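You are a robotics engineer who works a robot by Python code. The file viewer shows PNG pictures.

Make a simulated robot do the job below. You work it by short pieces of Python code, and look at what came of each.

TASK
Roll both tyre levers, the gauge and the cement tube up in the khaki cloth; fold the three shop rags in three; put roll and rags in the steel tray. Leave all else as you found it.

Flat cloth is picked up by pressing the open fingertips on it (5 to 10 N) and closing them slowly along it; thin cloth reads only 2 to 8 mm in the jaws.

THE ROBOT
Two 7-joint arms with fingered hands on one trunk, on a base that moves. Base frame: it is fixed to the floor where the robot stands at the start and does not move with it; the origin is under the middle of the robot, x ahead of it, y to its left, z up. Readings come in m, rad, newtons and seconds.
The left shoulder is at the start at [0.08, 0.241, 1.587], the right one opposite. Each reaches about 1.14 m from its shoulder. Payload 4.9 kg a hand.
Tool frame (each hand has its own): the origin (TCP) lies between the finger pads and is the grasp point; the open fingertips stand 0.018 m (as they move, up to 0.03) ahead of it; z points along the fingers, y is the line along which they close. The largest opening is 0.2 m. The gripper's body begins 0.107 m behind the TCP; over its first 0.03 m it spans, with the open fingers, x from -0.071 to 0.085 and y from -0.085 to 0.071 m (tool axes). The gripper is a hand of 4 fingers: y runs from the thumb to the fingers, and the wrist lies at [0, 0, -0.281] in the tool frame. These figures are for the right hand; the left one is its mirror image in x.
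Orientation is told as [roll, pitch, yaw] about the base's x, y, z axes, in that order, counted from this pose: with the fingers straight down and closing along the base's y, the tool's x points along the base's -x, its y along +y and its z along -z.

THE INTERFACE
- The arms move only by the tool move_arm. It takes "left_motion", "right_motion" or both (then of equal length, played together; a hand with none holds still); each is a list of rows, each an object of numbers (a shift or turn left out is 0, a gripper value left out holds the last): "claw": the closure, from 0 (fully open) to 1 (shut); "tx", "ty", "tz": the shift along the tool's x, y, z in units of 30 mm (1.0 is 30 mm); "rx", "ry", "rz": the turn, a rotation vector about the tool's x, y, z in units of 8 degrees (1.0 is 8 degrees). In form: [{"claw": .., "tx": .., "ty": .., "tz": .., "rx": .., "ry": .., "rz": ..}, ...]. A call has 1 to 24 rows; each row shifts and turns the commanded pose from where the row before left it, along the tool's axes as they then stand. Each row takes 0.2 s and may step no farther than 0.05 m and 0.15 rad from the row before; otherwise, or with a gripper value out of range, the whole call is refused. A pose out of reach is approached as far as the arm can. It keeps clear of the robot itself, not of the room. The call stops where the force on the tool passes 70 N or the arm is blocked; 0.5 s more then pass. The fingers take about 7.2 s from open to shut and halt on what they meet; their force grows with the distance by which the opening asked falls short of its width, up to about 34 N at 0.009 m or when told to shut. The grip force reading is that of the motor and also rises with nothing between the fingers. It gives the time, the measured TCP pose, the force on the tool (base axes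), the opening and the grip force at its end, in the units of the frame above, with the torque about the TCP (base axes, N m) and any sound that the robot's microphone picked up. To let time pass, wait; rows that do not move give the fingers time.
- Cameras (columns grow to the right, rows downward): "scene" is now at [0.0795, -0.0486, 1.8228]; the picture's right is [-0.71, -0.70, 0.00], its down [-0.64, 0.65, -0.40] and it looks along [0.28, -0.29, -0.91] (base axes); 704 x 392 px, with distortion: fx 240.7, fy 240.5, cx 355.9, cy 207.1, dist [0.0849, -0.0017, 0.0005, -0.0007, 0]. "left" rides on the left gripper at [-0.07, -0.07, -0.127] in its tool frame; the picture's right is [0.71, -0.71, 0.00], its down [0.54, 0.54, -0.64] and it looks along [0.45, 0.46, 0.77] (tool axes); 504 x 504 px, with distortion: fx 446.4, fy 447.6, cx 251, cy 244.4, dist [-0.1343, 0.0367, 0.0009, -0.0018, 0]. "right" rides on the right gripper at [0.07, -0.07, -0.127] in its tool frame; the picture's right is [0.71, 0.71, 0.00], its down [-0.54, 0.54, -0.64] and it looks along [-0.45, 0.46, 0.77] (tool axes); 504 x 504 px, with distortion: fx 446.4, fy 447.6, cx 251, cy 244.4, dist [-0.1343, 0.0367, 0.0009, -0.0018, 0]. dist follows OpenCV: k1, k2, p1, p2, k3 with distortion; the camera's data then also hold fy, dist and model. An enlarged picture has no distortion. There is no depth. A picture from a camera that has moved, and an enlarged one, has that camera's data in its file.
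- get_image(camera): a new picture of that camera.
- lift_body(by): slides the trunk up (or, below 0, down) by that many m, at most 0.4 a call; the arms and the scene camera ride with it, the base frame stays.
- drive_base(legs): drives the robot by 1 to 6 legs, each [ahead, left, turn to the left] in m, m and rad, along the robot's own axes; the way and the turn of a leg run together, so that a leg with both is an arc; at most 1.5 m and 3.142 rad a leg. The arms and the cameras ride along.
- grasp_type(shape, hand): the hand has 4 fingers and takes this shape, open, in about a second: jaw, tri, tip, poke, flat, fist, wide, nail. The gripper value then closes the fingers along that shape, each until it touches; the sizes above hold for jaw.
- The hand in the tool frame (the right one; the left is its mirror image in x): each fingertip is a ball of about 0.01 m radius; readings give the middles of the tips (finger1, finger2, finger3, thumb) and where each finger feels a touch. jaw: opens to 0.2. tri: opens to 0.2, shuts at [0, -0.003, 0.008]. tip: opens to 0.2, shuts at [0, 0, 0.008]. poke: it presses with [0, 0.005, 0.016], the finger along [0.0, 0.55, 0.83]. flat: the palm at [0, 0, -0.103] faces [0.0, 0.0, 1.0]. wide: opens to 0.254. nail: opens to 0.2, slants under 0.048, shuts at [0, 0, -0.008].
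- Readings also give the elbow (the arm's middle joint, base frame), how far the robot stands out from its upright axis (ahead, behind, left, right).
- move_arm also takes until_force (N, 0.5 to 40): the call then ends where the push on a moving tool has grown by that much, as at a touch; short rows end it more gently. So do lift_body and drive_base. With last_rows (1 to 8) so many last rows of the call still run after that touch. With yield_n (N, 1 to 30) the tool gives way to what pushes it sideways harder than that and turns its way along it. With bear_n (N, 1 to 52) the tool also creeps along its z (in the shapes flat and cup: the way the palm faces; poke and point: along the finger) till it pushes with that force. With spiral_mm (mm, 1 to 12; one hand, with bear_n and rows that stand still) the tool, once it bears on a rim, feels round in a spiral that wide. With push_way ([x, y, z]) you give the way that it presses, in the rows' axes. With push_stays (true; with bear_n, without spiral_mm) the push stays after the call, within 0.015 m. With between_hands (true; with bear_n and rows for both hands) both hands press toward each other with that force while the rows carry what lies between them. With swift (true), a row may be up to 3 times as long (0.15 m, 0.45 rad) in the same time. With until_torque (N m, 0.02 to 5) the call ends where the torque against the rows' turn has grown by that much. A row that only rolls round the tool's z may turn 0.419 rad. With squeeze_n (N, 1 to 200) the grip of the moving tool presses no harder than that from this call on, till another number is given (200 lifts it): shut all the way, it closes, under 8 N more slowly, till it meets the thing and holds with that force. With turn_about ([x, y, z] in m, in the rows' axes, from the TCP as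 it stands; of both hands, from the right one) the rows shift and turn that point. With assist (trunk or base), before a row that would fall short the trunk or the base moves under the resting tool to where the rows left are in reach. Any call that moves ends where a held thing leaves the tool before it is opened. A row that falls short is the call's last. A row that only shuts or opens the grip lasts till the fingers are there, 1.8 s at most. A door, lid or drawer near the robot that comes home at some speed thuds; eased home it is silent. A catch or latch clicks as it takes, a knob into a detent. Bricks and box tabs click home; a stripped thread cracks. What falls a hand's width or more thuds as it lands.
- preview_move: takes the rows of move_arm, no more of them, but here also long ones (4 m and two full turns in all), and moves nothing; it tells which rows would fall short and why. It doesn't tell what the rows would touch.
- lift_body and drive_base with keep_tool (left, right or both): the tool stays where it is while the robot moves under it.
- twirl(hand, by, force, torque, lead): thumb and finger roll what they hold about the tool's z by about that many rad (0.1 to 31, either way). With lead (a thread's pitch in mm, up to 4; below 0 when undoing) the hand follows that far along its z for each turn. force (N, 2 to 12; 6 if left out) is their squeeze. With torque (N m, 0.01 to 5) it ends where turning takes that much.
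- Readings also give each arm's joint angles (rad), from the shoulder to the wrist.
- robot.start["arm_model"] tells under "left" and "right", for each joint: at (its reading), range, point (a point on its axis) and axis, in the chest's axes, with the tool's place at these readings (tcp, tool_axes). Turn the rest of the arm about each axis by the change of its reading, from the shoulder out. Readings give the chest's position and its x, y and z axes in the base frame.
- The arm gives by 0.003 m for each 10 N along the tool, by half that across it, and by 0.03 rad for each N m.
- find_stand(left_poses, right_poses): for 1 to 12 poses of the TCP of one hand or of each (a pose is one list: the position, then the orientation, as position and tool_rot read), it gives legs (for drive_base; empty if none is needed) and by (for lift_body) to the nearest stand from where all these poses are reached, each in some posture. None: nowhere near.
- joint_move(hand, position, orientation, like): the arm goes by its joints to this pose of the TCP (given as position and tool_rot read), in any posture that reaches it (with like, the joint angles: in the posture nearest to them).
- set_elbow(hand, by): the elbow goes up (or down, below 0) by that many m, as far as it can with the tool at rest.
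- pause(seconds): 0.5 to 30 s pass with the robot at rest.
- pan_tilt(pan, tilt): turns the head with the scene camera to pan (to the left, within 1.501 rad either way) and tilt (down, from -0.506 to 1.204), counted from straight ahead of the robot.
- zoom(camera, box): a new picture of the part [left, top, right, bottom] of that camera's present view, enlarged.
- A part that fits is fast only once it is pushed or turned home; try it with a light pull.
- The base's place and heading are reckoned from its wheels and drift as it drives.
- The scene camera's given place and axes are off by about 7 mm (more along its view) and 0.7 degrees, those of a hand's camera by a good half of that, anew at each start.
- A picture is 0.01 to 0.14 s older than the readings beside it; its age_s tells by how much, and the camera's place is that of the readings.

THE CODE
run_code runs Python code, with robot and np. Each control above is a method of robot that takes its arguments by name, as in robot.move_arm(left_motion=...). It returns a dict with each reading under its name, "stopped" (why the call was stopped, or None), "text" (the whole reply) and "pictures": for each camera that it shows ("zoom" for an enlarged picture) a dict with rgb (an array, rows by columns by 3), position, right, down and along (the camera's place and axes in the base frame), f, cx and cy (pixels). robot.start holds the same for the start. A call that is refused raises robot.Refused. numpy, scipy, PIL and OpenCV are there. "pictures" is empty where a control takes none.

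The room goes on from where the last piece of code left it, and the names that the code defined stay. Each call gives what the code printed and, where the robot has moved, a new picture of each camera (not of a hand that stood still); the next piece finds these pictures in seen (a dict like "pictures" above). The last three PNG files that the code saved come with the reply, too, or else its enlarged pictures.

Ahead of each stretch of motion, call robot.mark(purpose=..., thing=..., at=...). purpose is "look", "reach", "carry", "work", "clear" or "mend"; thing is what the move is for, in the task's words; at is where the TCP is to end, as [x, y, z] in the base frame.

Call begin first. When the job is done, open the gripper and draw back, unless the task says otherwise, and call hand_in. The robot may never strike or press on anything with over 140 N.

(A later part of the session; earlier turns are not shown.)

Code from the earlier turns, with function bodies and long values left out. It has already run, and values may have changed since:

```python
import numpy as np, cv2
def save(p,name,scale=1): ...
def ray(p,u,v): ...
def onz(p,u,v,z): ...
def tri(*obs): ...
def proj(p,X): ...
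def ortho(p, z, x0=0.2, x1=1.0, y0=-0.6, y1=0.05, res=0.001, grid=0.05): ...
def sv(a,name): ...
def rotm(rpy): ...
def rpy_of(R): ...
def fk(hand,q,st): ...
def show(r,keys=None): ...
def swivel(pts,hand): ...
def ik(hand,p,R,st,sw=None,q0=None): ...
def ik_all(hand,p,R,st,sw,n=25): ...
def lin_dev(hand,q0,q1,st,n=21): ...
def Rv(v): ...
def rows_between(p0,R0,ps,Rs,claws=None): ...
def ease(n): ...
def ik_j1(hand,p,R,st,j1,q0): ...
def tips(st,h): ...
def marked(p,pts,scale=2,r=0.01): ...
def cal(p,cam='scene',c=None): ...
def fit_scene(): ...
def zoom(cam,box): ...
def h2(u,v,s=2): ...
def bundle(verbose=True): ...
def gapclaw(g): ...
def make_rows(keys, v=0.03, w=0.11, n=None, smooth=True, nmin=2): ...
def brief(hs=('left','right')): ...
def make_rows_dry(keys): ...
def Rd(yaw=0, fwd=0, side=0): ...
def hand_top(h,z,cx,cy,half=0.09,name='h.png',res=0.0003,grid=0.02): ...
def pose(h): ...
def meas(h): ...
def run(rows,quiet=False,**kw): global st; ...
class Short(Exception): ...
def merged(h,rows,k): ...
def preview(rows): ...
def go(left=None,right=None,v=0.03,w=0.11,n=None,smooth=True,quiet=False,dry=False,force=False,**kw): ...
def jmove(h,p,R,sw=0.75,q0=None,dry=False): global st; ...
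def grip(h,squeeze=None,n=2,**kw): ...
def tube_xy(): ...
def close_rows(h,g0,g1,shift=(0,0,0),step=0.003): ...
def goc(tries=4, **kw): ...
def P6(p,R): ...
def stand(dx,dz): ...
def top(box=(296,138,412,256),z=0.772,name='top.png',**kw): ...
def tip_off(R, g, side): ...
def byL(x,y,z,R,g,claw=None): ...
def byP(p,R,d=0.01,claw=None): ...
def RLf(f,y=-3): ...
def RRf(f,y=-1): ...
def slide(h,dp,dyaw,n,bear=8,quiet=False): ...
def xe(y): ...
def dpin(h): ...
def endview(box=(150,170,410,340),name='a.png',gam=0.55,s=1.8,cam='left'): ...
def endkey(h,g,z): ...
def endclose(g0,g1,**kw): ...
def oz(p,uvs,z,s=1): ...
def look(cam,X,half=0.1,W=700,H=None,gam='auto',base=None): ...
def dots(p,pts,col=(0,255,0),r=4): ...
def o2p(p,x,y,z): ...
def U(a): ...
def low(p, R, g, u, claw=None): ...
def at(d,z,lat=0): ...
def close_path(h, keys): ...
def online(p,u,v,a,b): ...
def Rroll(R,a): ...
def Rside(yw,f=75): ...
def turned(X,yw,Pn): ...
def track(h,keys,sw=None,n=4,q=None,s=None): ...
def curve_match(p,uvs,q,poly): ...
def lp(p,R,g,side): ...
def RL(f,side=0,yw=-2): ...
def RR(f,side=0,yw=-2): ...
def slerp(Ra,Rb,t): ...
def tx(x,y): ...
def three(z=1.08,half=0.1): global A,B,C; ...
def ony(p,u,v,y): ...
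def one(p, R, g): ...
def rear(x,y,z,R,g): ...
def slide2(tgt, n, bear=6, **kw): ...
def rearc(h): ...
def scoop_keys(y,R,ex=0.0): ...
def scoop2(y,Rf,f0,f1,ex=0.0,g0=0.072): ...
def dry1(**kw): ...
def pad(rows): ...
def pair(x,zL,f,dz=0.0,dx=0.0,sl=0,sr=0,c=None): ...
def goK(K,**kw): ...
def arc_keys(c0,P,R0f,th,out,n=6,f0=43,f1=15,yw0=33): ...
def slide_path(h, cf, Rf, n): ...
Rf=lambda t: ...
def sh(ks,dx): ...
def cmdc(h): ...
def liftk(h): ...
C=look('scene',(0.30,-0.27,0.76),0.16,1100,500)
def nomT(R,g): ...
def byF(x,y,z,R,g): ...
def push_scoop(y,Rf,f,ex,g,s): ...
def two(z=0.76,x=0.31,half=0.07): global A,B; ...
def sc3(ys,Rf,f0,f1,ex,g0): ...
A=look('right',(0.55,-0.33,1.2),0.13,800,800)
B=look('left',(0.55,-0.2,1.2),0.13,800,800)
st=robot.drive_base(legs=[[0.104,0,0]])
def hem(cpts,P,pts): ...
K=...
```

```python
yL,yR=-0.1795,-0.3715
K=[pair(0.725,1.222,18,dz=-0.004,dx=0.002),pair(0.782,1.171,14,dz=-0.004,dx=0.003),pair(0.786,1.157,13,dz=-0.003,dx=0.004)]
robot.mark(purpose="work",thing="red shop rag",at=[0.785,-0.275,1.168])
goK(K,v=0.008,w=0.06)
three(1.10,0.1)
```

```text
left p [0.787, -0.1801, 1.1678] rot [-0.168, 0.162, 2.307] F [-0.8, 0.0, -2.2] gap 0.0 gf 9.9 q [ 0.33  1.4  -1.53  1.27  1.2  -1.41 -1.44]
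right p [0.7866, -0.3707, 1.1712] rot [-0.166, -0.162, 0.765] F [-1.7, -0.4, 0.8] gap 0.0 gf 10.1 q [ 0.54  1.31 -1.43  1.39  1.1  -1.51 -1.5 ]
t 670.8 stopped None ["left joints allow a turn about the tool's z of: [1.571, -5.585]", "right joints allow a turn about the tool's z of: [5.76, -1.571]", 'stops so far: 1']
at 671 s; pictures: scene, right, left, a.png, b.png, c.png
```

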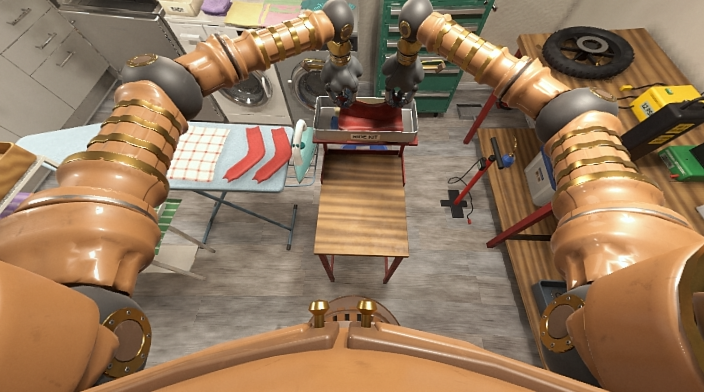

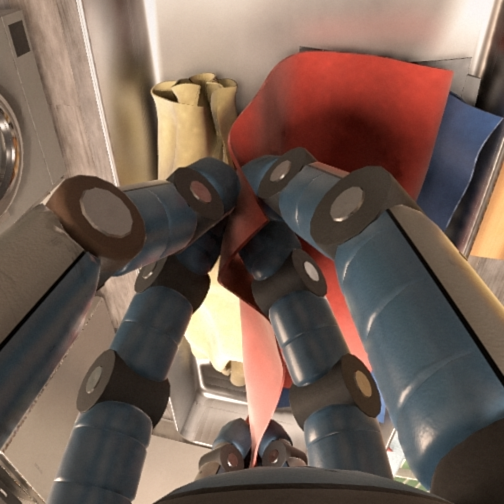

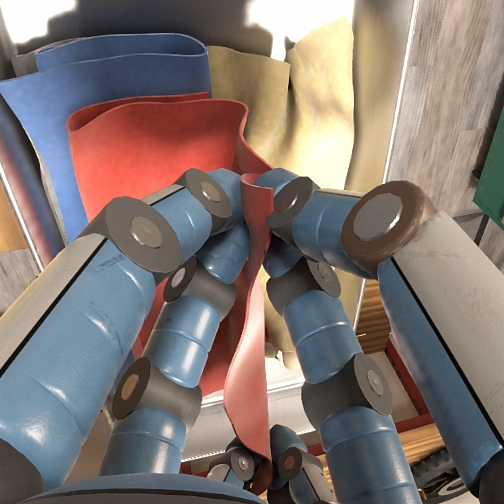

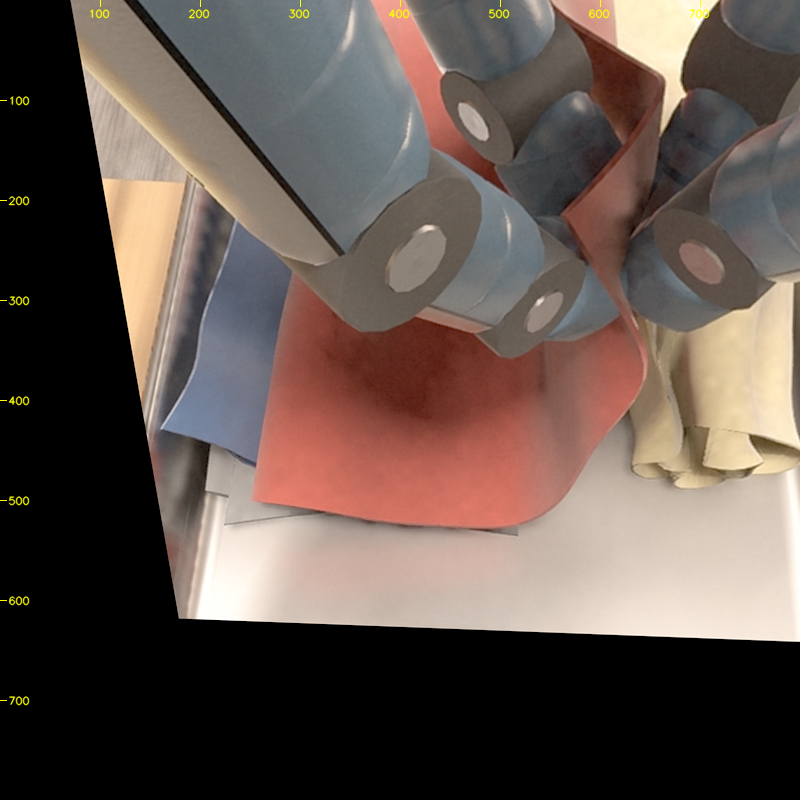

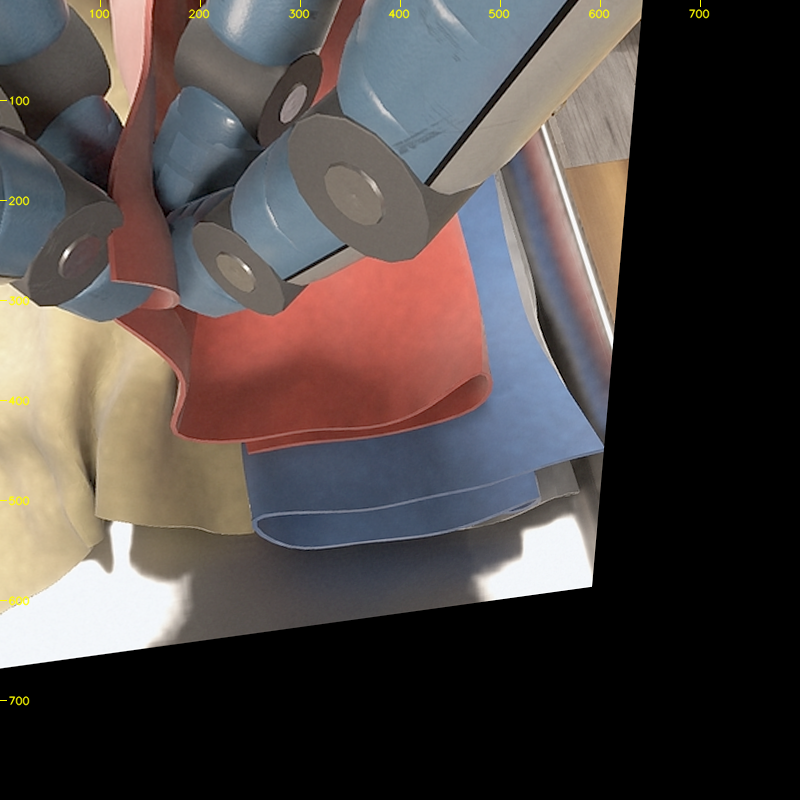

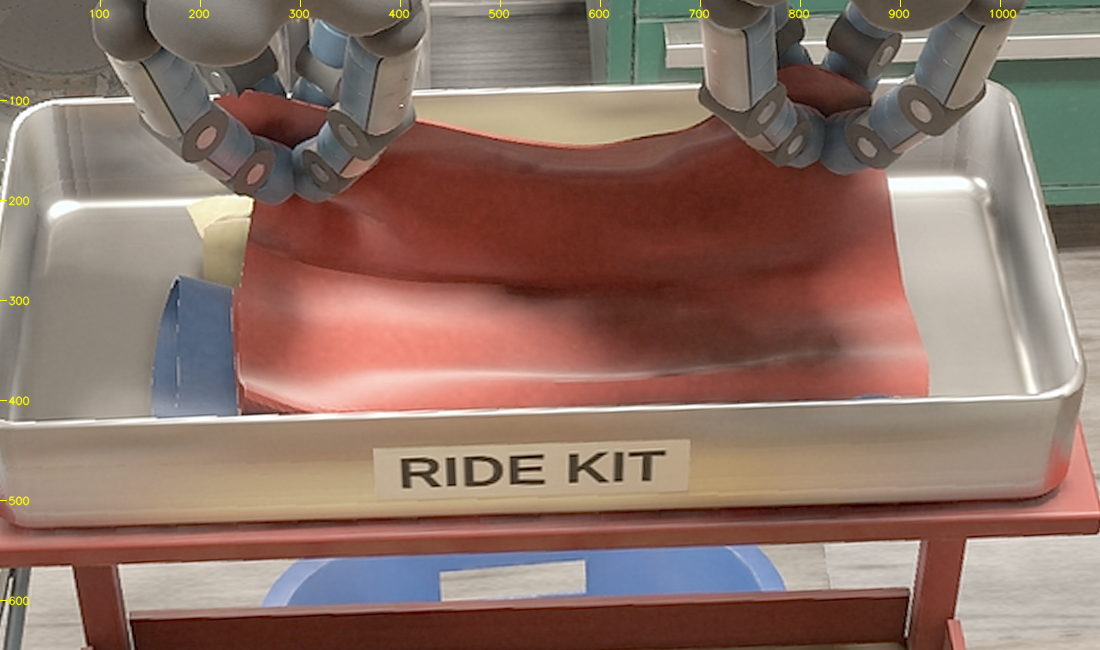

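```python
print('L near',oz(B,[(490,385),(460,215)],1.103),'far',oz(B,[(175,430)],1.10),'hem',oz(B,[(248,450)],1.098),'R near',oz(A,[(253,498),(290,275)],1.103),'far',oz(A,[(550,510)],1.10))
K=[pair(0.766,1.146,11,dz=-0.001,dx=0.003),pair(0.738,1.136,9,dz=0.0,dx=0.001)]
robot.mark(purpose="work",thing="red shop rag",at=[0.737,-0.275,1.147])
goK(K,v=0.007,w=0.06)
three(1.10,0.1)
```

```text
L near [[0.7226, -0.1581], [0.718, -0.2088]] far [[0.8009, -0.1636]] hem [[0.7842, -0.1555]] R near [[0.7117, -0.4078], [0.7146, -0.3463]] far [[0.7815, -0.4071]]
left p [0.7396, -0.1806, 1.1469] rot [-0.115, 0.112, 2.316] F [-2.8, -0.5, -3.1] gap 0.0 gf 9.9 q [ 0.37  1.37 -1.55  1.37  1.23 -1.46 -1.39]
right p [0.7337, -0.371, 1.1473] rot [-0.112, -0.11, 0.758] F [2.3, 1.2, 0.8] gap 0.0 gf 10.2 q [ 0.6   1.27 -1.46  1.5   1.13 -1.56 -1.44]
t 673.3 stopped None ["left joints allow a turn about the tool's z of: [1.571, -5.585]", "right joints allow a turn about the tool's z of: [5.061, -1.571]", 'stops so far: 1']
at 674 s; pictures: scene, right, left, a.png, b.png, c.png
```

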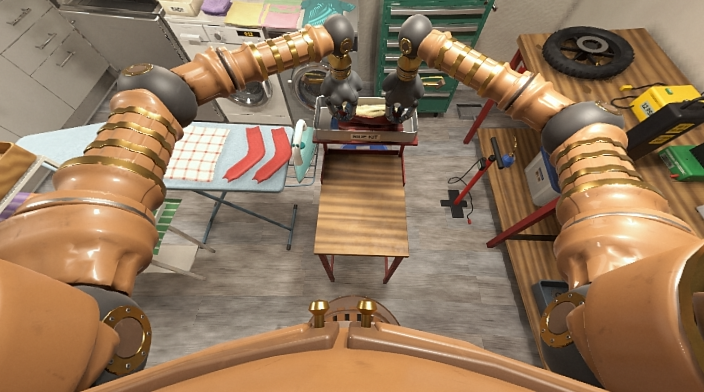

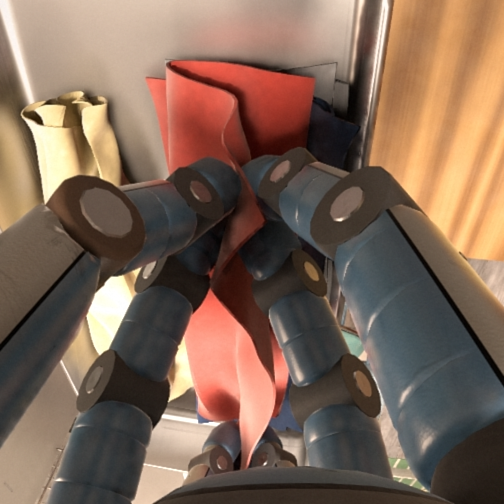

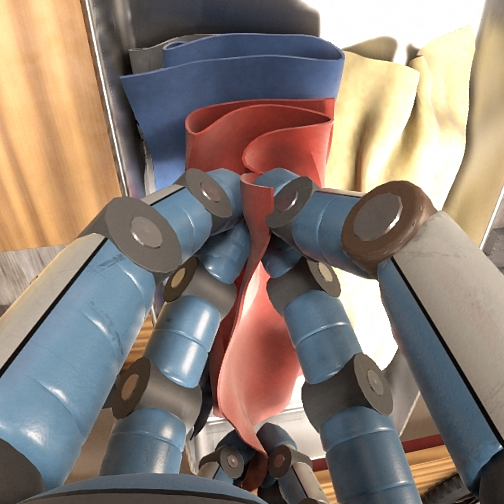

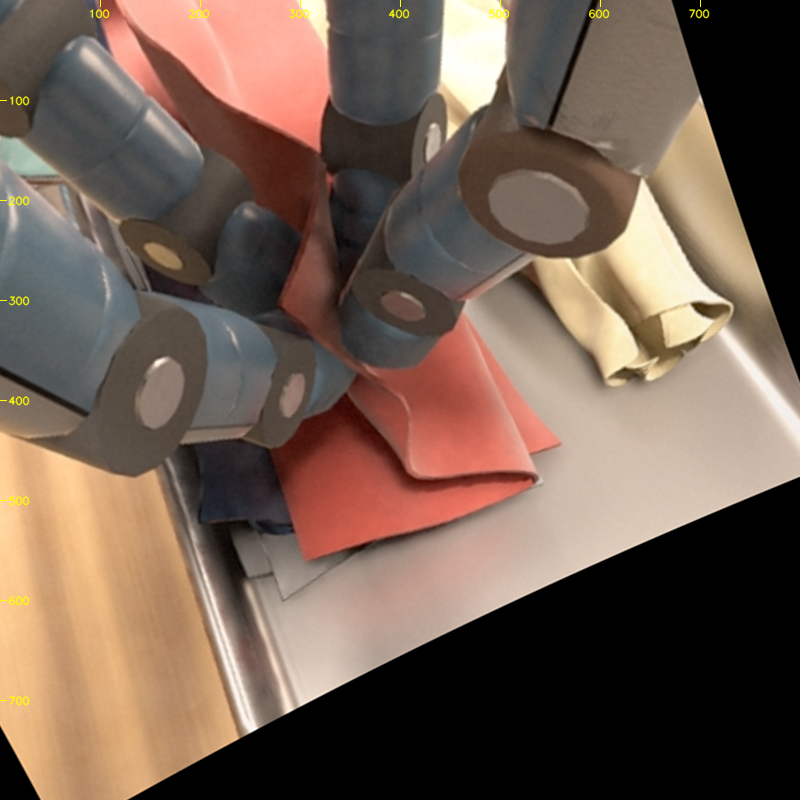

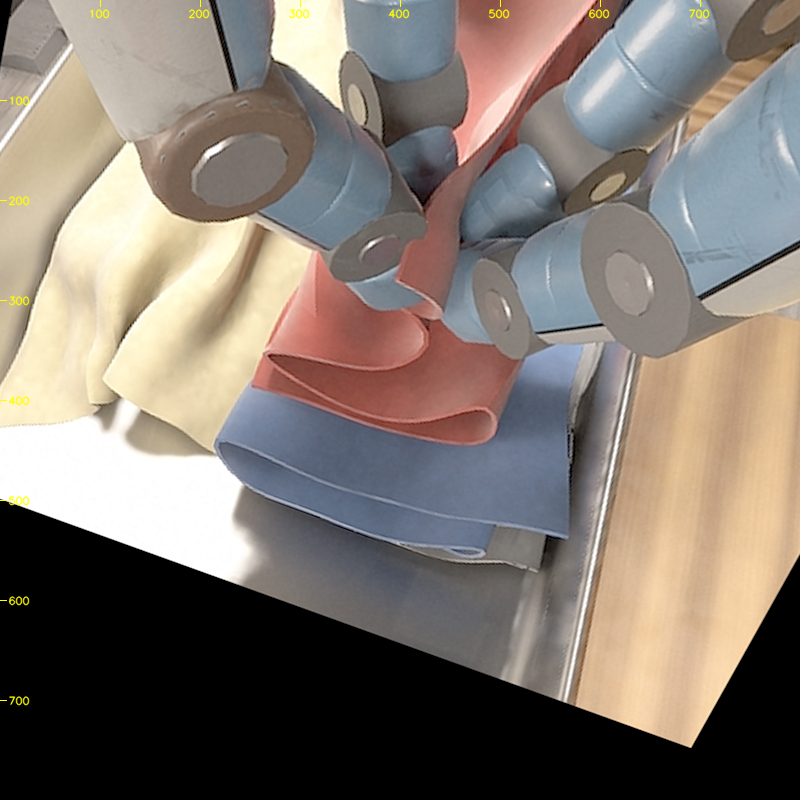

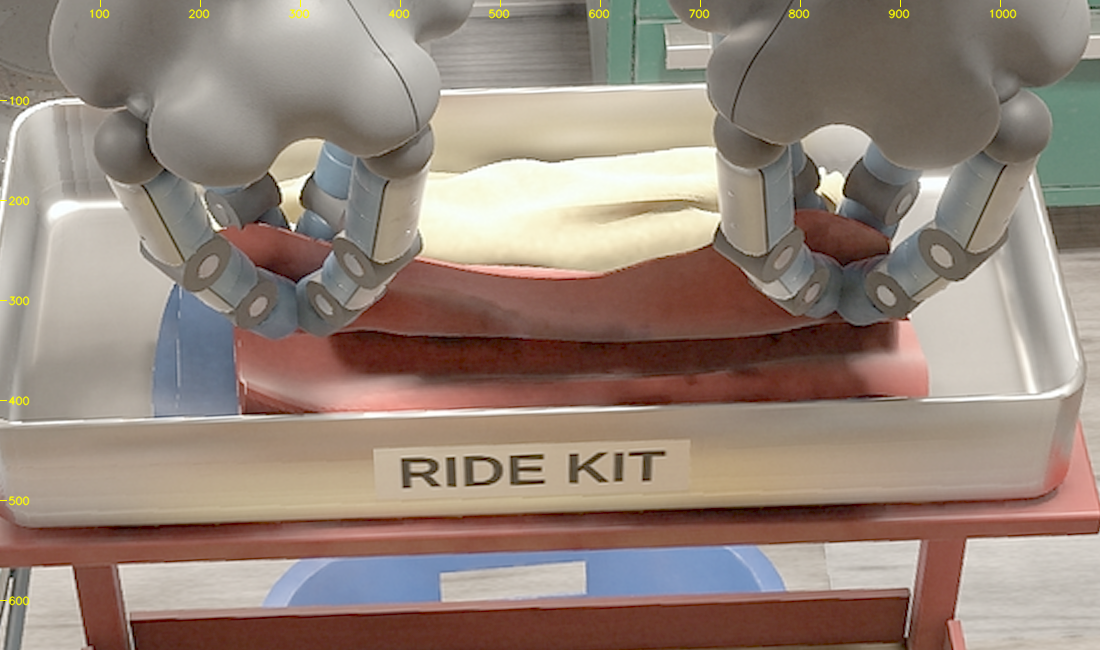

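```python
print('L near',oz(B,[(497,425)],1.103),'far',oz(B,[(268,355)],1.105),'R near',oz(A,[(303,558)],1.103),'far',oz(A,[(537,477)],1.103), tri((C,240,385),(B,497,422)),tri((C,927,372),(A,303,558)))
K=[pair(0.742,1.18,12,dz=-0.003),pair(0.733,1.225,15,dz=-0.006),pair(0.707,1.232,16,dz=-0.008,dx=0.002)]
robot.mark(purpose="mend",thing="red shop rag",at=[0.705,-0.275,1.245])
goK(K,v=0.011,w=0.06)
three(1.10,0.1)
```

```text
L near [[0.7202, -0.1586]] far [[0.7795, -0.1607]] R near [[0.7079, -0.4086]] far [[0.7643, -0.4137]] (array([ 0.7205, -0.1585,  1.1053]), [0.0002, 0.0002]) (array([ 0.7101, -0.405 ,  1.1039]), [0.0042, 0.0042])
left p [0.7065, -0.1786, 1.2427] rot [-0.201, 0.192, 2.299] F [-0.7, 1.1, -3.4] gap 0.0 gf 9.8 q [ 0.46  1.46 -1.5   1.64  1.21 -1.52 -1.24]
right p [0.7022, -0.3712, 1.2509] rot [-0.195, -0.195, 0.77] F [-0.5, 1.2, -0.1] gap 0.0 gf 9.5 q [ 0.68  1.36 -1.4   1.75  1.14 -1.64 -1.31]
t 676.9 stopped None ["left joints allow a turn about the tool's z of: [1.745, -4.538]", "right joints allow a turn about the tool's z of: [4.538, -1.745]", 'stops so far: 1']
at 678 s; pictures: scene, right, left, a.png, b.png, c.png
```

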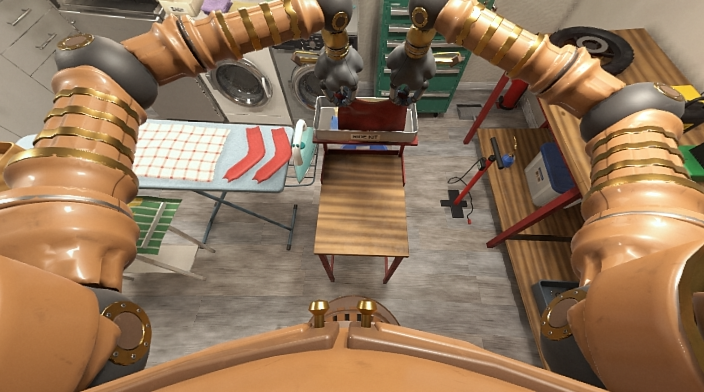

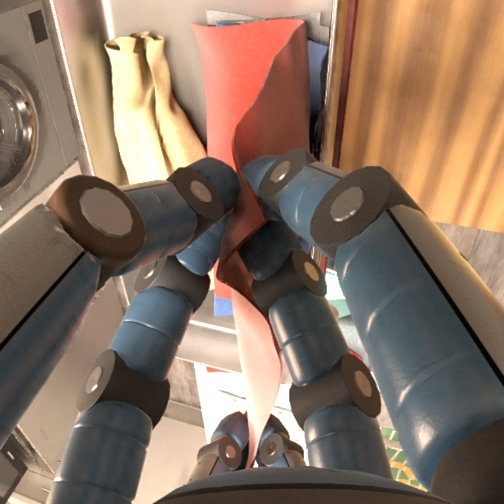

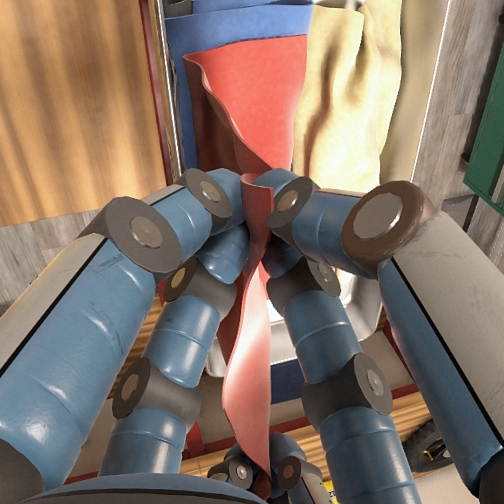

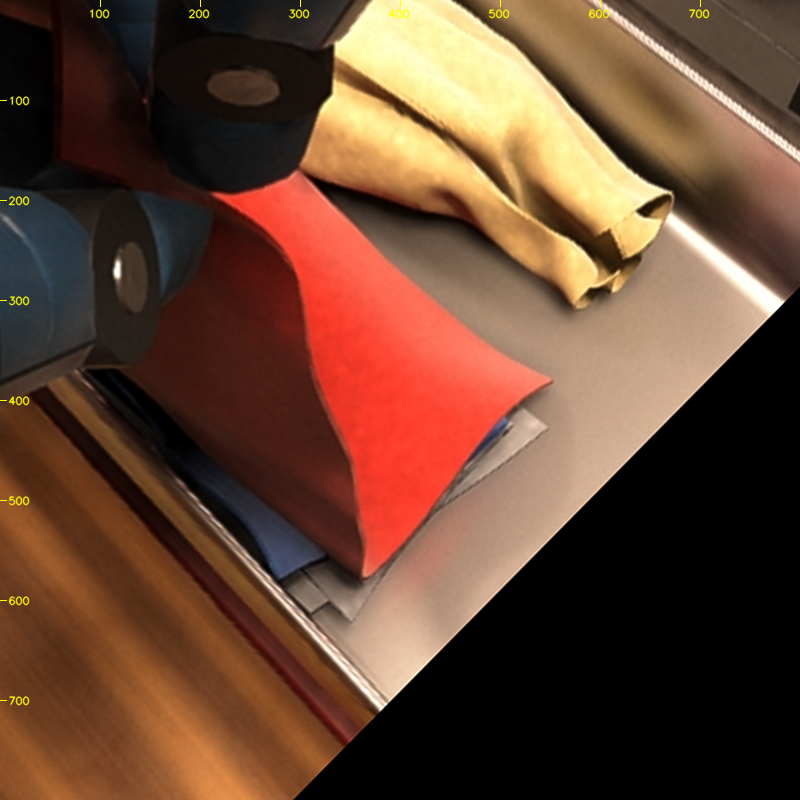

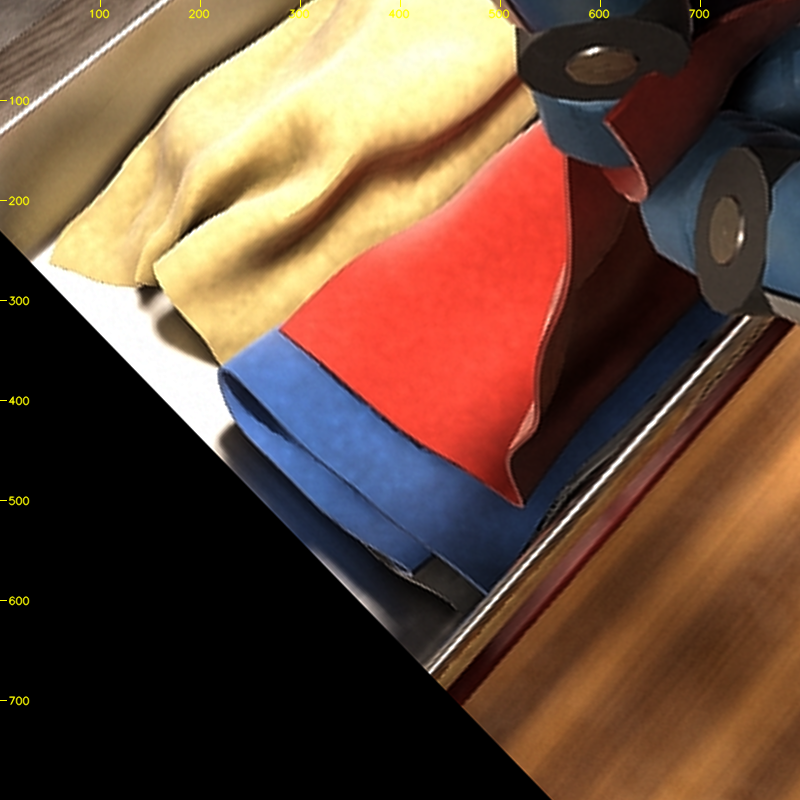

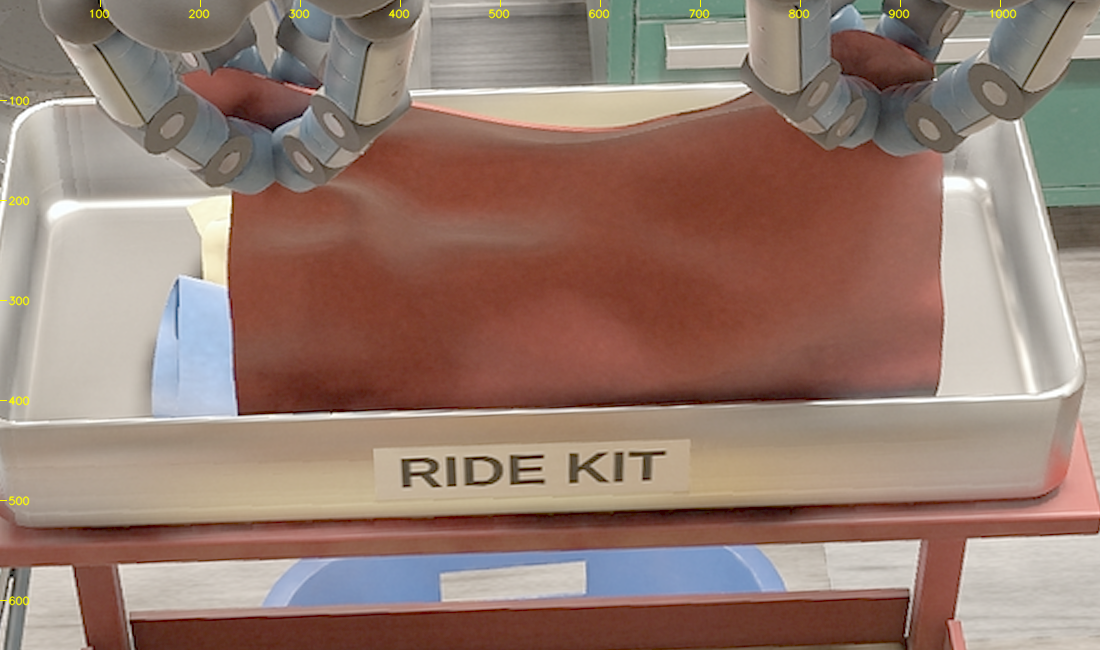

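```python
print('L near',oz(B,[(520,505),(590,410),(660,335)],1.10),'R near',oz(A,[(366,577),(270,490),(180,415)],1.10))
K=[pair(0.709,1.214,16,dz=-0.009,dx=0.002),pair(0.726,1.195,16,dz=-0.01,dx=0.002),pair(0.752,1.170,16,dz=-0.01,dx=0.002)]
robot.mark(purpose="work",thing="red shop rag",at=[0.75,-0.275,1.185])
goK(K,v=0.008,w=0.06)
three(1.10,0.1)
```

```text
L near [[0.7053, -0.1586], [0.7077, -0.1892], [0.7068, -0.2174]] R near [[0.7073, -0.4067], [0.7059, -0.3748], [0.7033, -0.3444]]
left p [0.7509, -0.1791, 1.1814] rot [-0.199, 0.196, 2.297] F [-2.2, -0.8, -1.7] gap 0.0 gf 10.4 q [ 0.41  1.4  -1.55  1.47  1.16 -1.42 -1.33]
right p [0.7472, -0.3713, 1.1912] rot [-0.199, -0.201, 0.771] F [-0.7, 1.3, 1.5] gap 0.0 gf 9.9 q [ 0.63  1.3  -1.44  1.59  1.07 -1.54 -1.39]
t 680.3 stopped None ["left joints allow a turn about the tool's z of: [1.745, -5.76]", "right joints allow a turn about the tool's z of: [5.934, -1.745]", 'stops so far: 1']
at 680 s; pictures: scene, right, left, a.png, b.png, c.png
```

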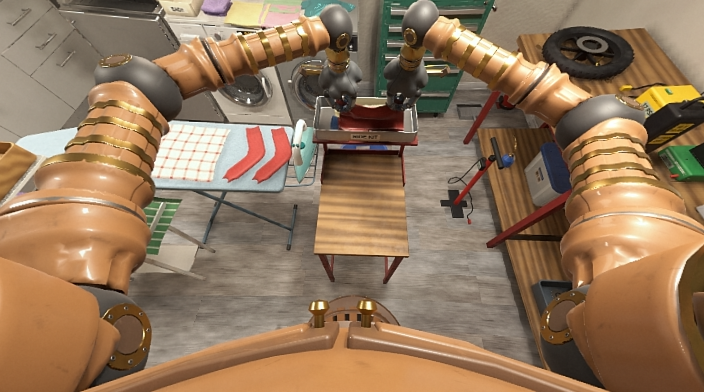

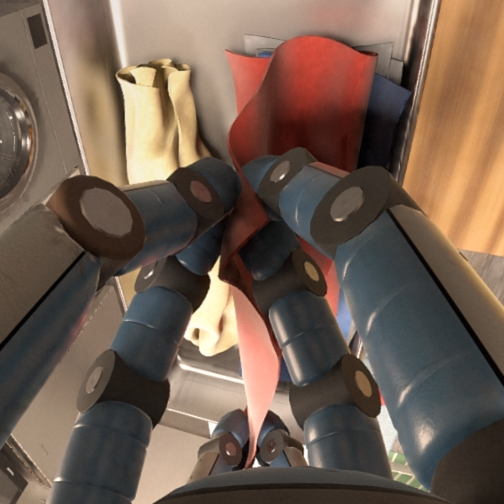

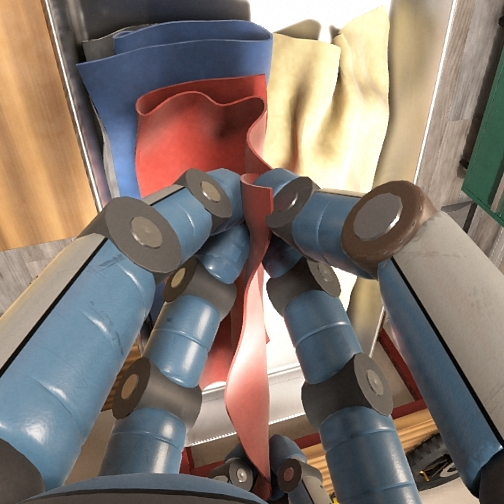

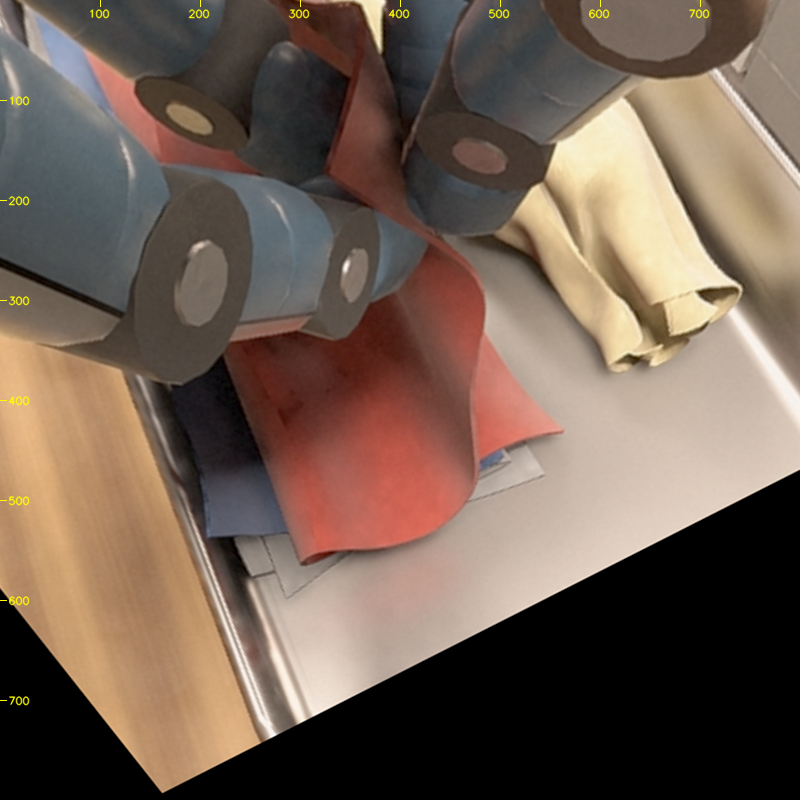

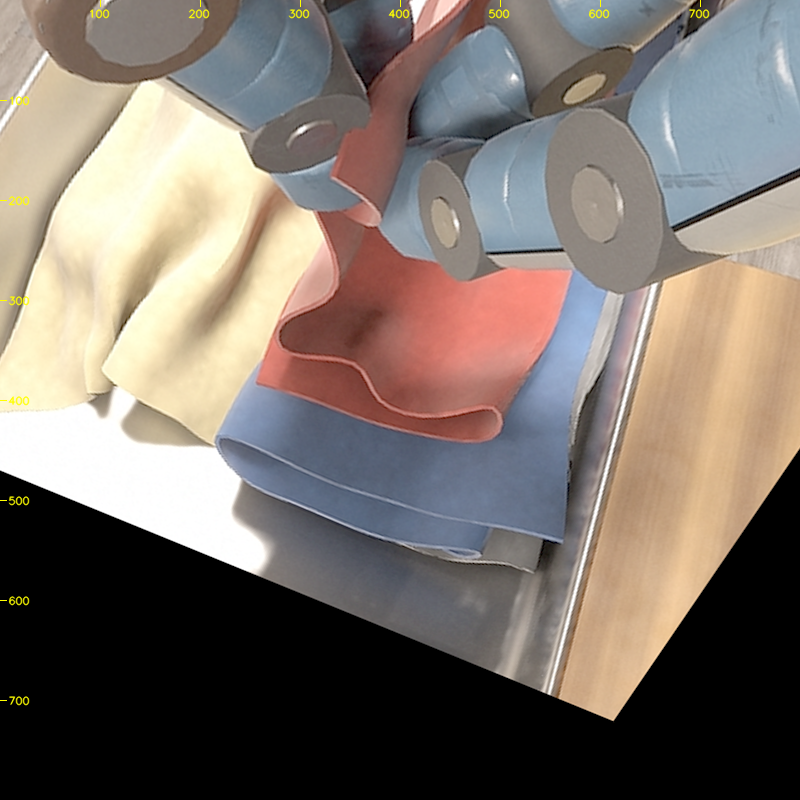

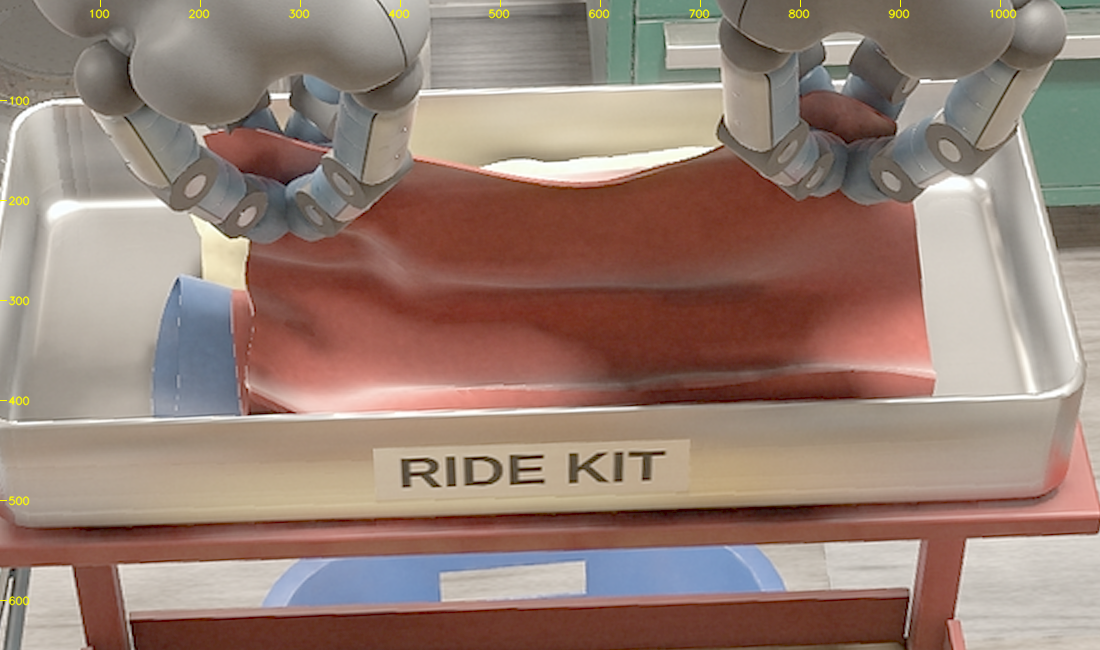

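```python
print('L near',oz(B,[(502,425),(545,330)],1.104),'R near',oz(A,[(302,562),(235,360)],1.103))
K=[pair(0.783,1.160,16,dz=-0.006,dx=0.003),pair(0.805,1.149,17,dz=-0.001,dx=0.006)]
robot.mark(purpose="work",thing="red shop rag",at=[0.805,-0.275,1.16])
goK(K,v=0.008,w=0.06)
A=look('right',(0.77,-0.385,1.10),0.1,800,800);B=look('left',(0.77,-0.165,1.10),0.1,800,800);C=look('scene',(0.75,-0.27,1.10),0.2,1100,650)
sv(A['rgb'],'a.png');sv(B['rgb'],'b.png');sv(C['rgb'],'c.png')
```

```text
L near [[0.719, -0.1595], [0.7151, -0.1877]] R near [[0.7065, -0.408], [0.712, -0.3531]]
left p [0.8041, -0.179, 1.16] rot [-0.213, 0.206, 2.295] F [-2.1, -0.5, -3.2] gap 0.0 gf 9.6 q [ 0.33  1.39 -1.55  1.26  1.15 -1.35 -1.44]
right p [0.8042, -0.3708, 1.1603] rot [-0.213, -0.208, 0.775] F [-2.2, 0.6, 2.6] gap 0.0 gf 10.0 q [ 0.54  1.3  -1.45  1.38  1.05 -1.44 -1.49]
t 682.7 stopped None ["left joints allow a turn about the tool's z of: [1.571, -5.585]", "right joints allow a turn about the tool's z of: [5.76, -1.571]", 'stops so far: 1']
at 683 s; pictures: scene, right, left, a.png, b.png, c.png
```

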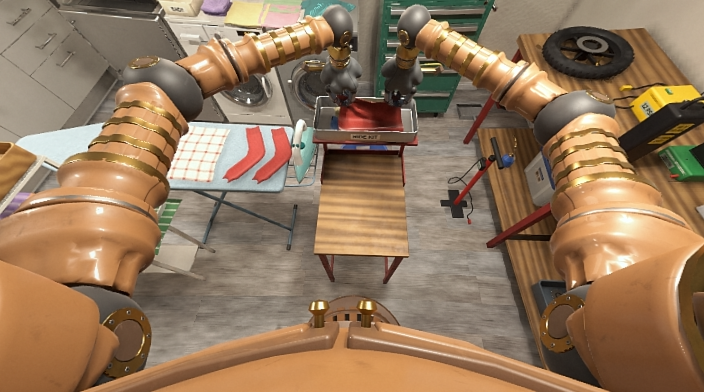

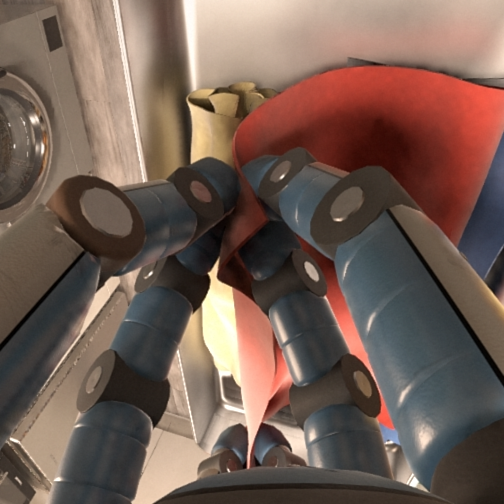

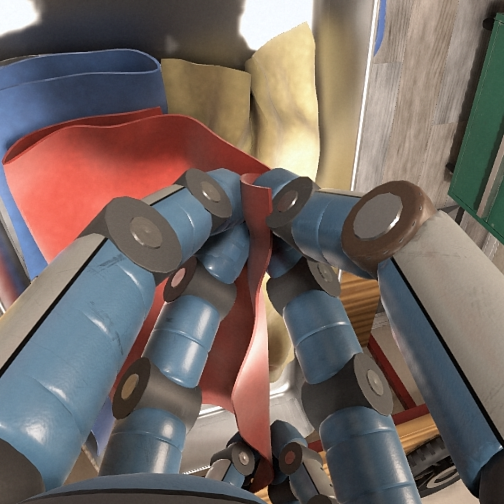

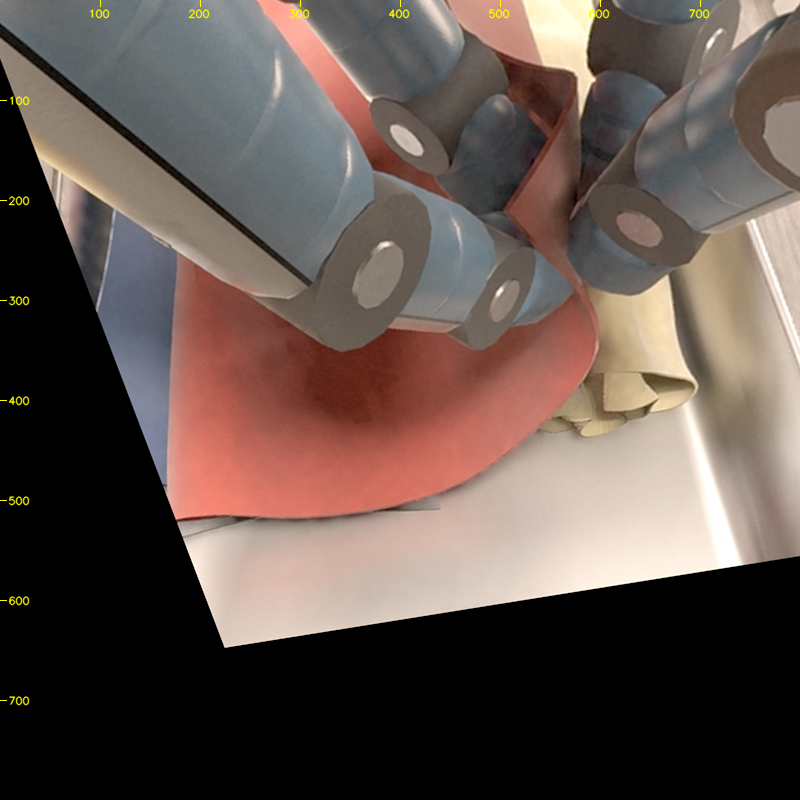

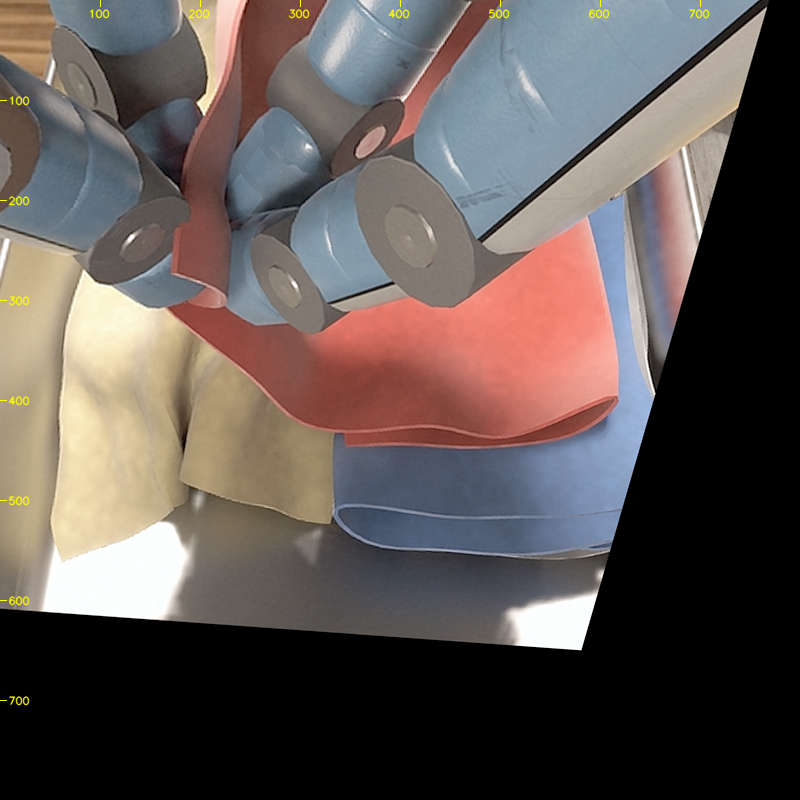

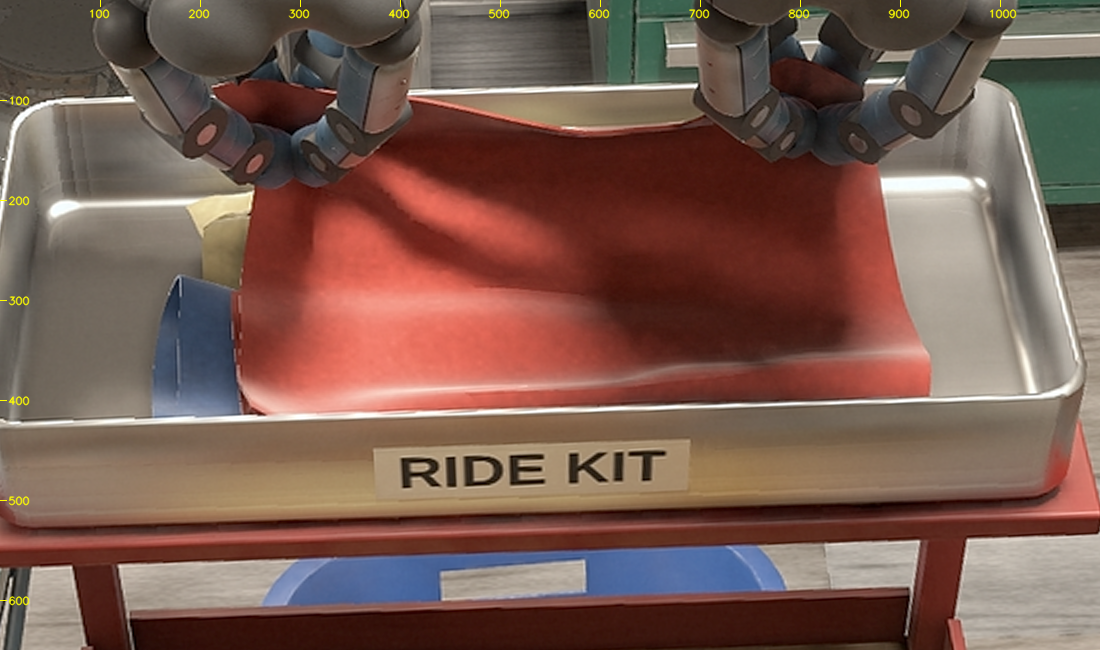

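```python
print('L near',oz(B,[(617,400)],1.104),'touch',oz(B,[(300,425)],1.10),'R near',oz(A,[(172,520)],1.103),'touch',oz(A,[(470,478)],1.10))
K=[pair(0.798,1.138,23,dz=0.002,dx=0.003),pair(0.782,1.134,29,dz=0.002,dx=-0.002),pair(0.765,1.134,35,dz=0.001,dx=-0.007)]
print(dry1(left=[k[0] for k in K],right=[k[1] for k in K]))
robot.mark(purpose="work",thing="red shop rag",at=[0.757,-0.275,1.143])
goK(K,v=0.006,w=0.05)
A=look('right',(0.765,-0.385,1.10),0.09,800,800);B=look('left',(0.765,-0.165,1.10),0.09,800,800);C=look('scene',(0.75,-0.27,1.10),0.2,1100,650)
sv(A['rgb'],'a.png');sv(B['rgb'],'b.png');sv(C['rgb'],'c.png')
```

```text
L near [[0.717, -0.1621]] touch [[0.7948, -0.1587]] R near [[0.7138, -0.4091]] touch [[0.7837, -0.4076]]
rows 4 every row is in reach
left p [0.7608, -0.1794, 1.1437] rot [-0.461, 0.415, 2.22] F [-2.2, -0.2, -1.7] gap 0.0 gf 10.1 q [ 0.49  1.33 -1.69  1.67  0.73 -1.26 -1.08]
right p [0.7485, -0.3711, 1.1425] rot [-0.463, -0.419, 0.85] F [1.2, 2.1, 1.2] gap 0.0 gf 10.2 q [ 0.74  1.19 -1.61  1.8   0.64 -1.35 -1.21]
t 685.6 stopped None ["left joints allow a turn about the tool's z of: [2.443, -5.061]", "right joints allow a turn about the tool's z of: [5.236, -2.618]", 'stops so far: 1']
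at 686 s; pictures: scene, right, left, a.png, b.png, c.png
```

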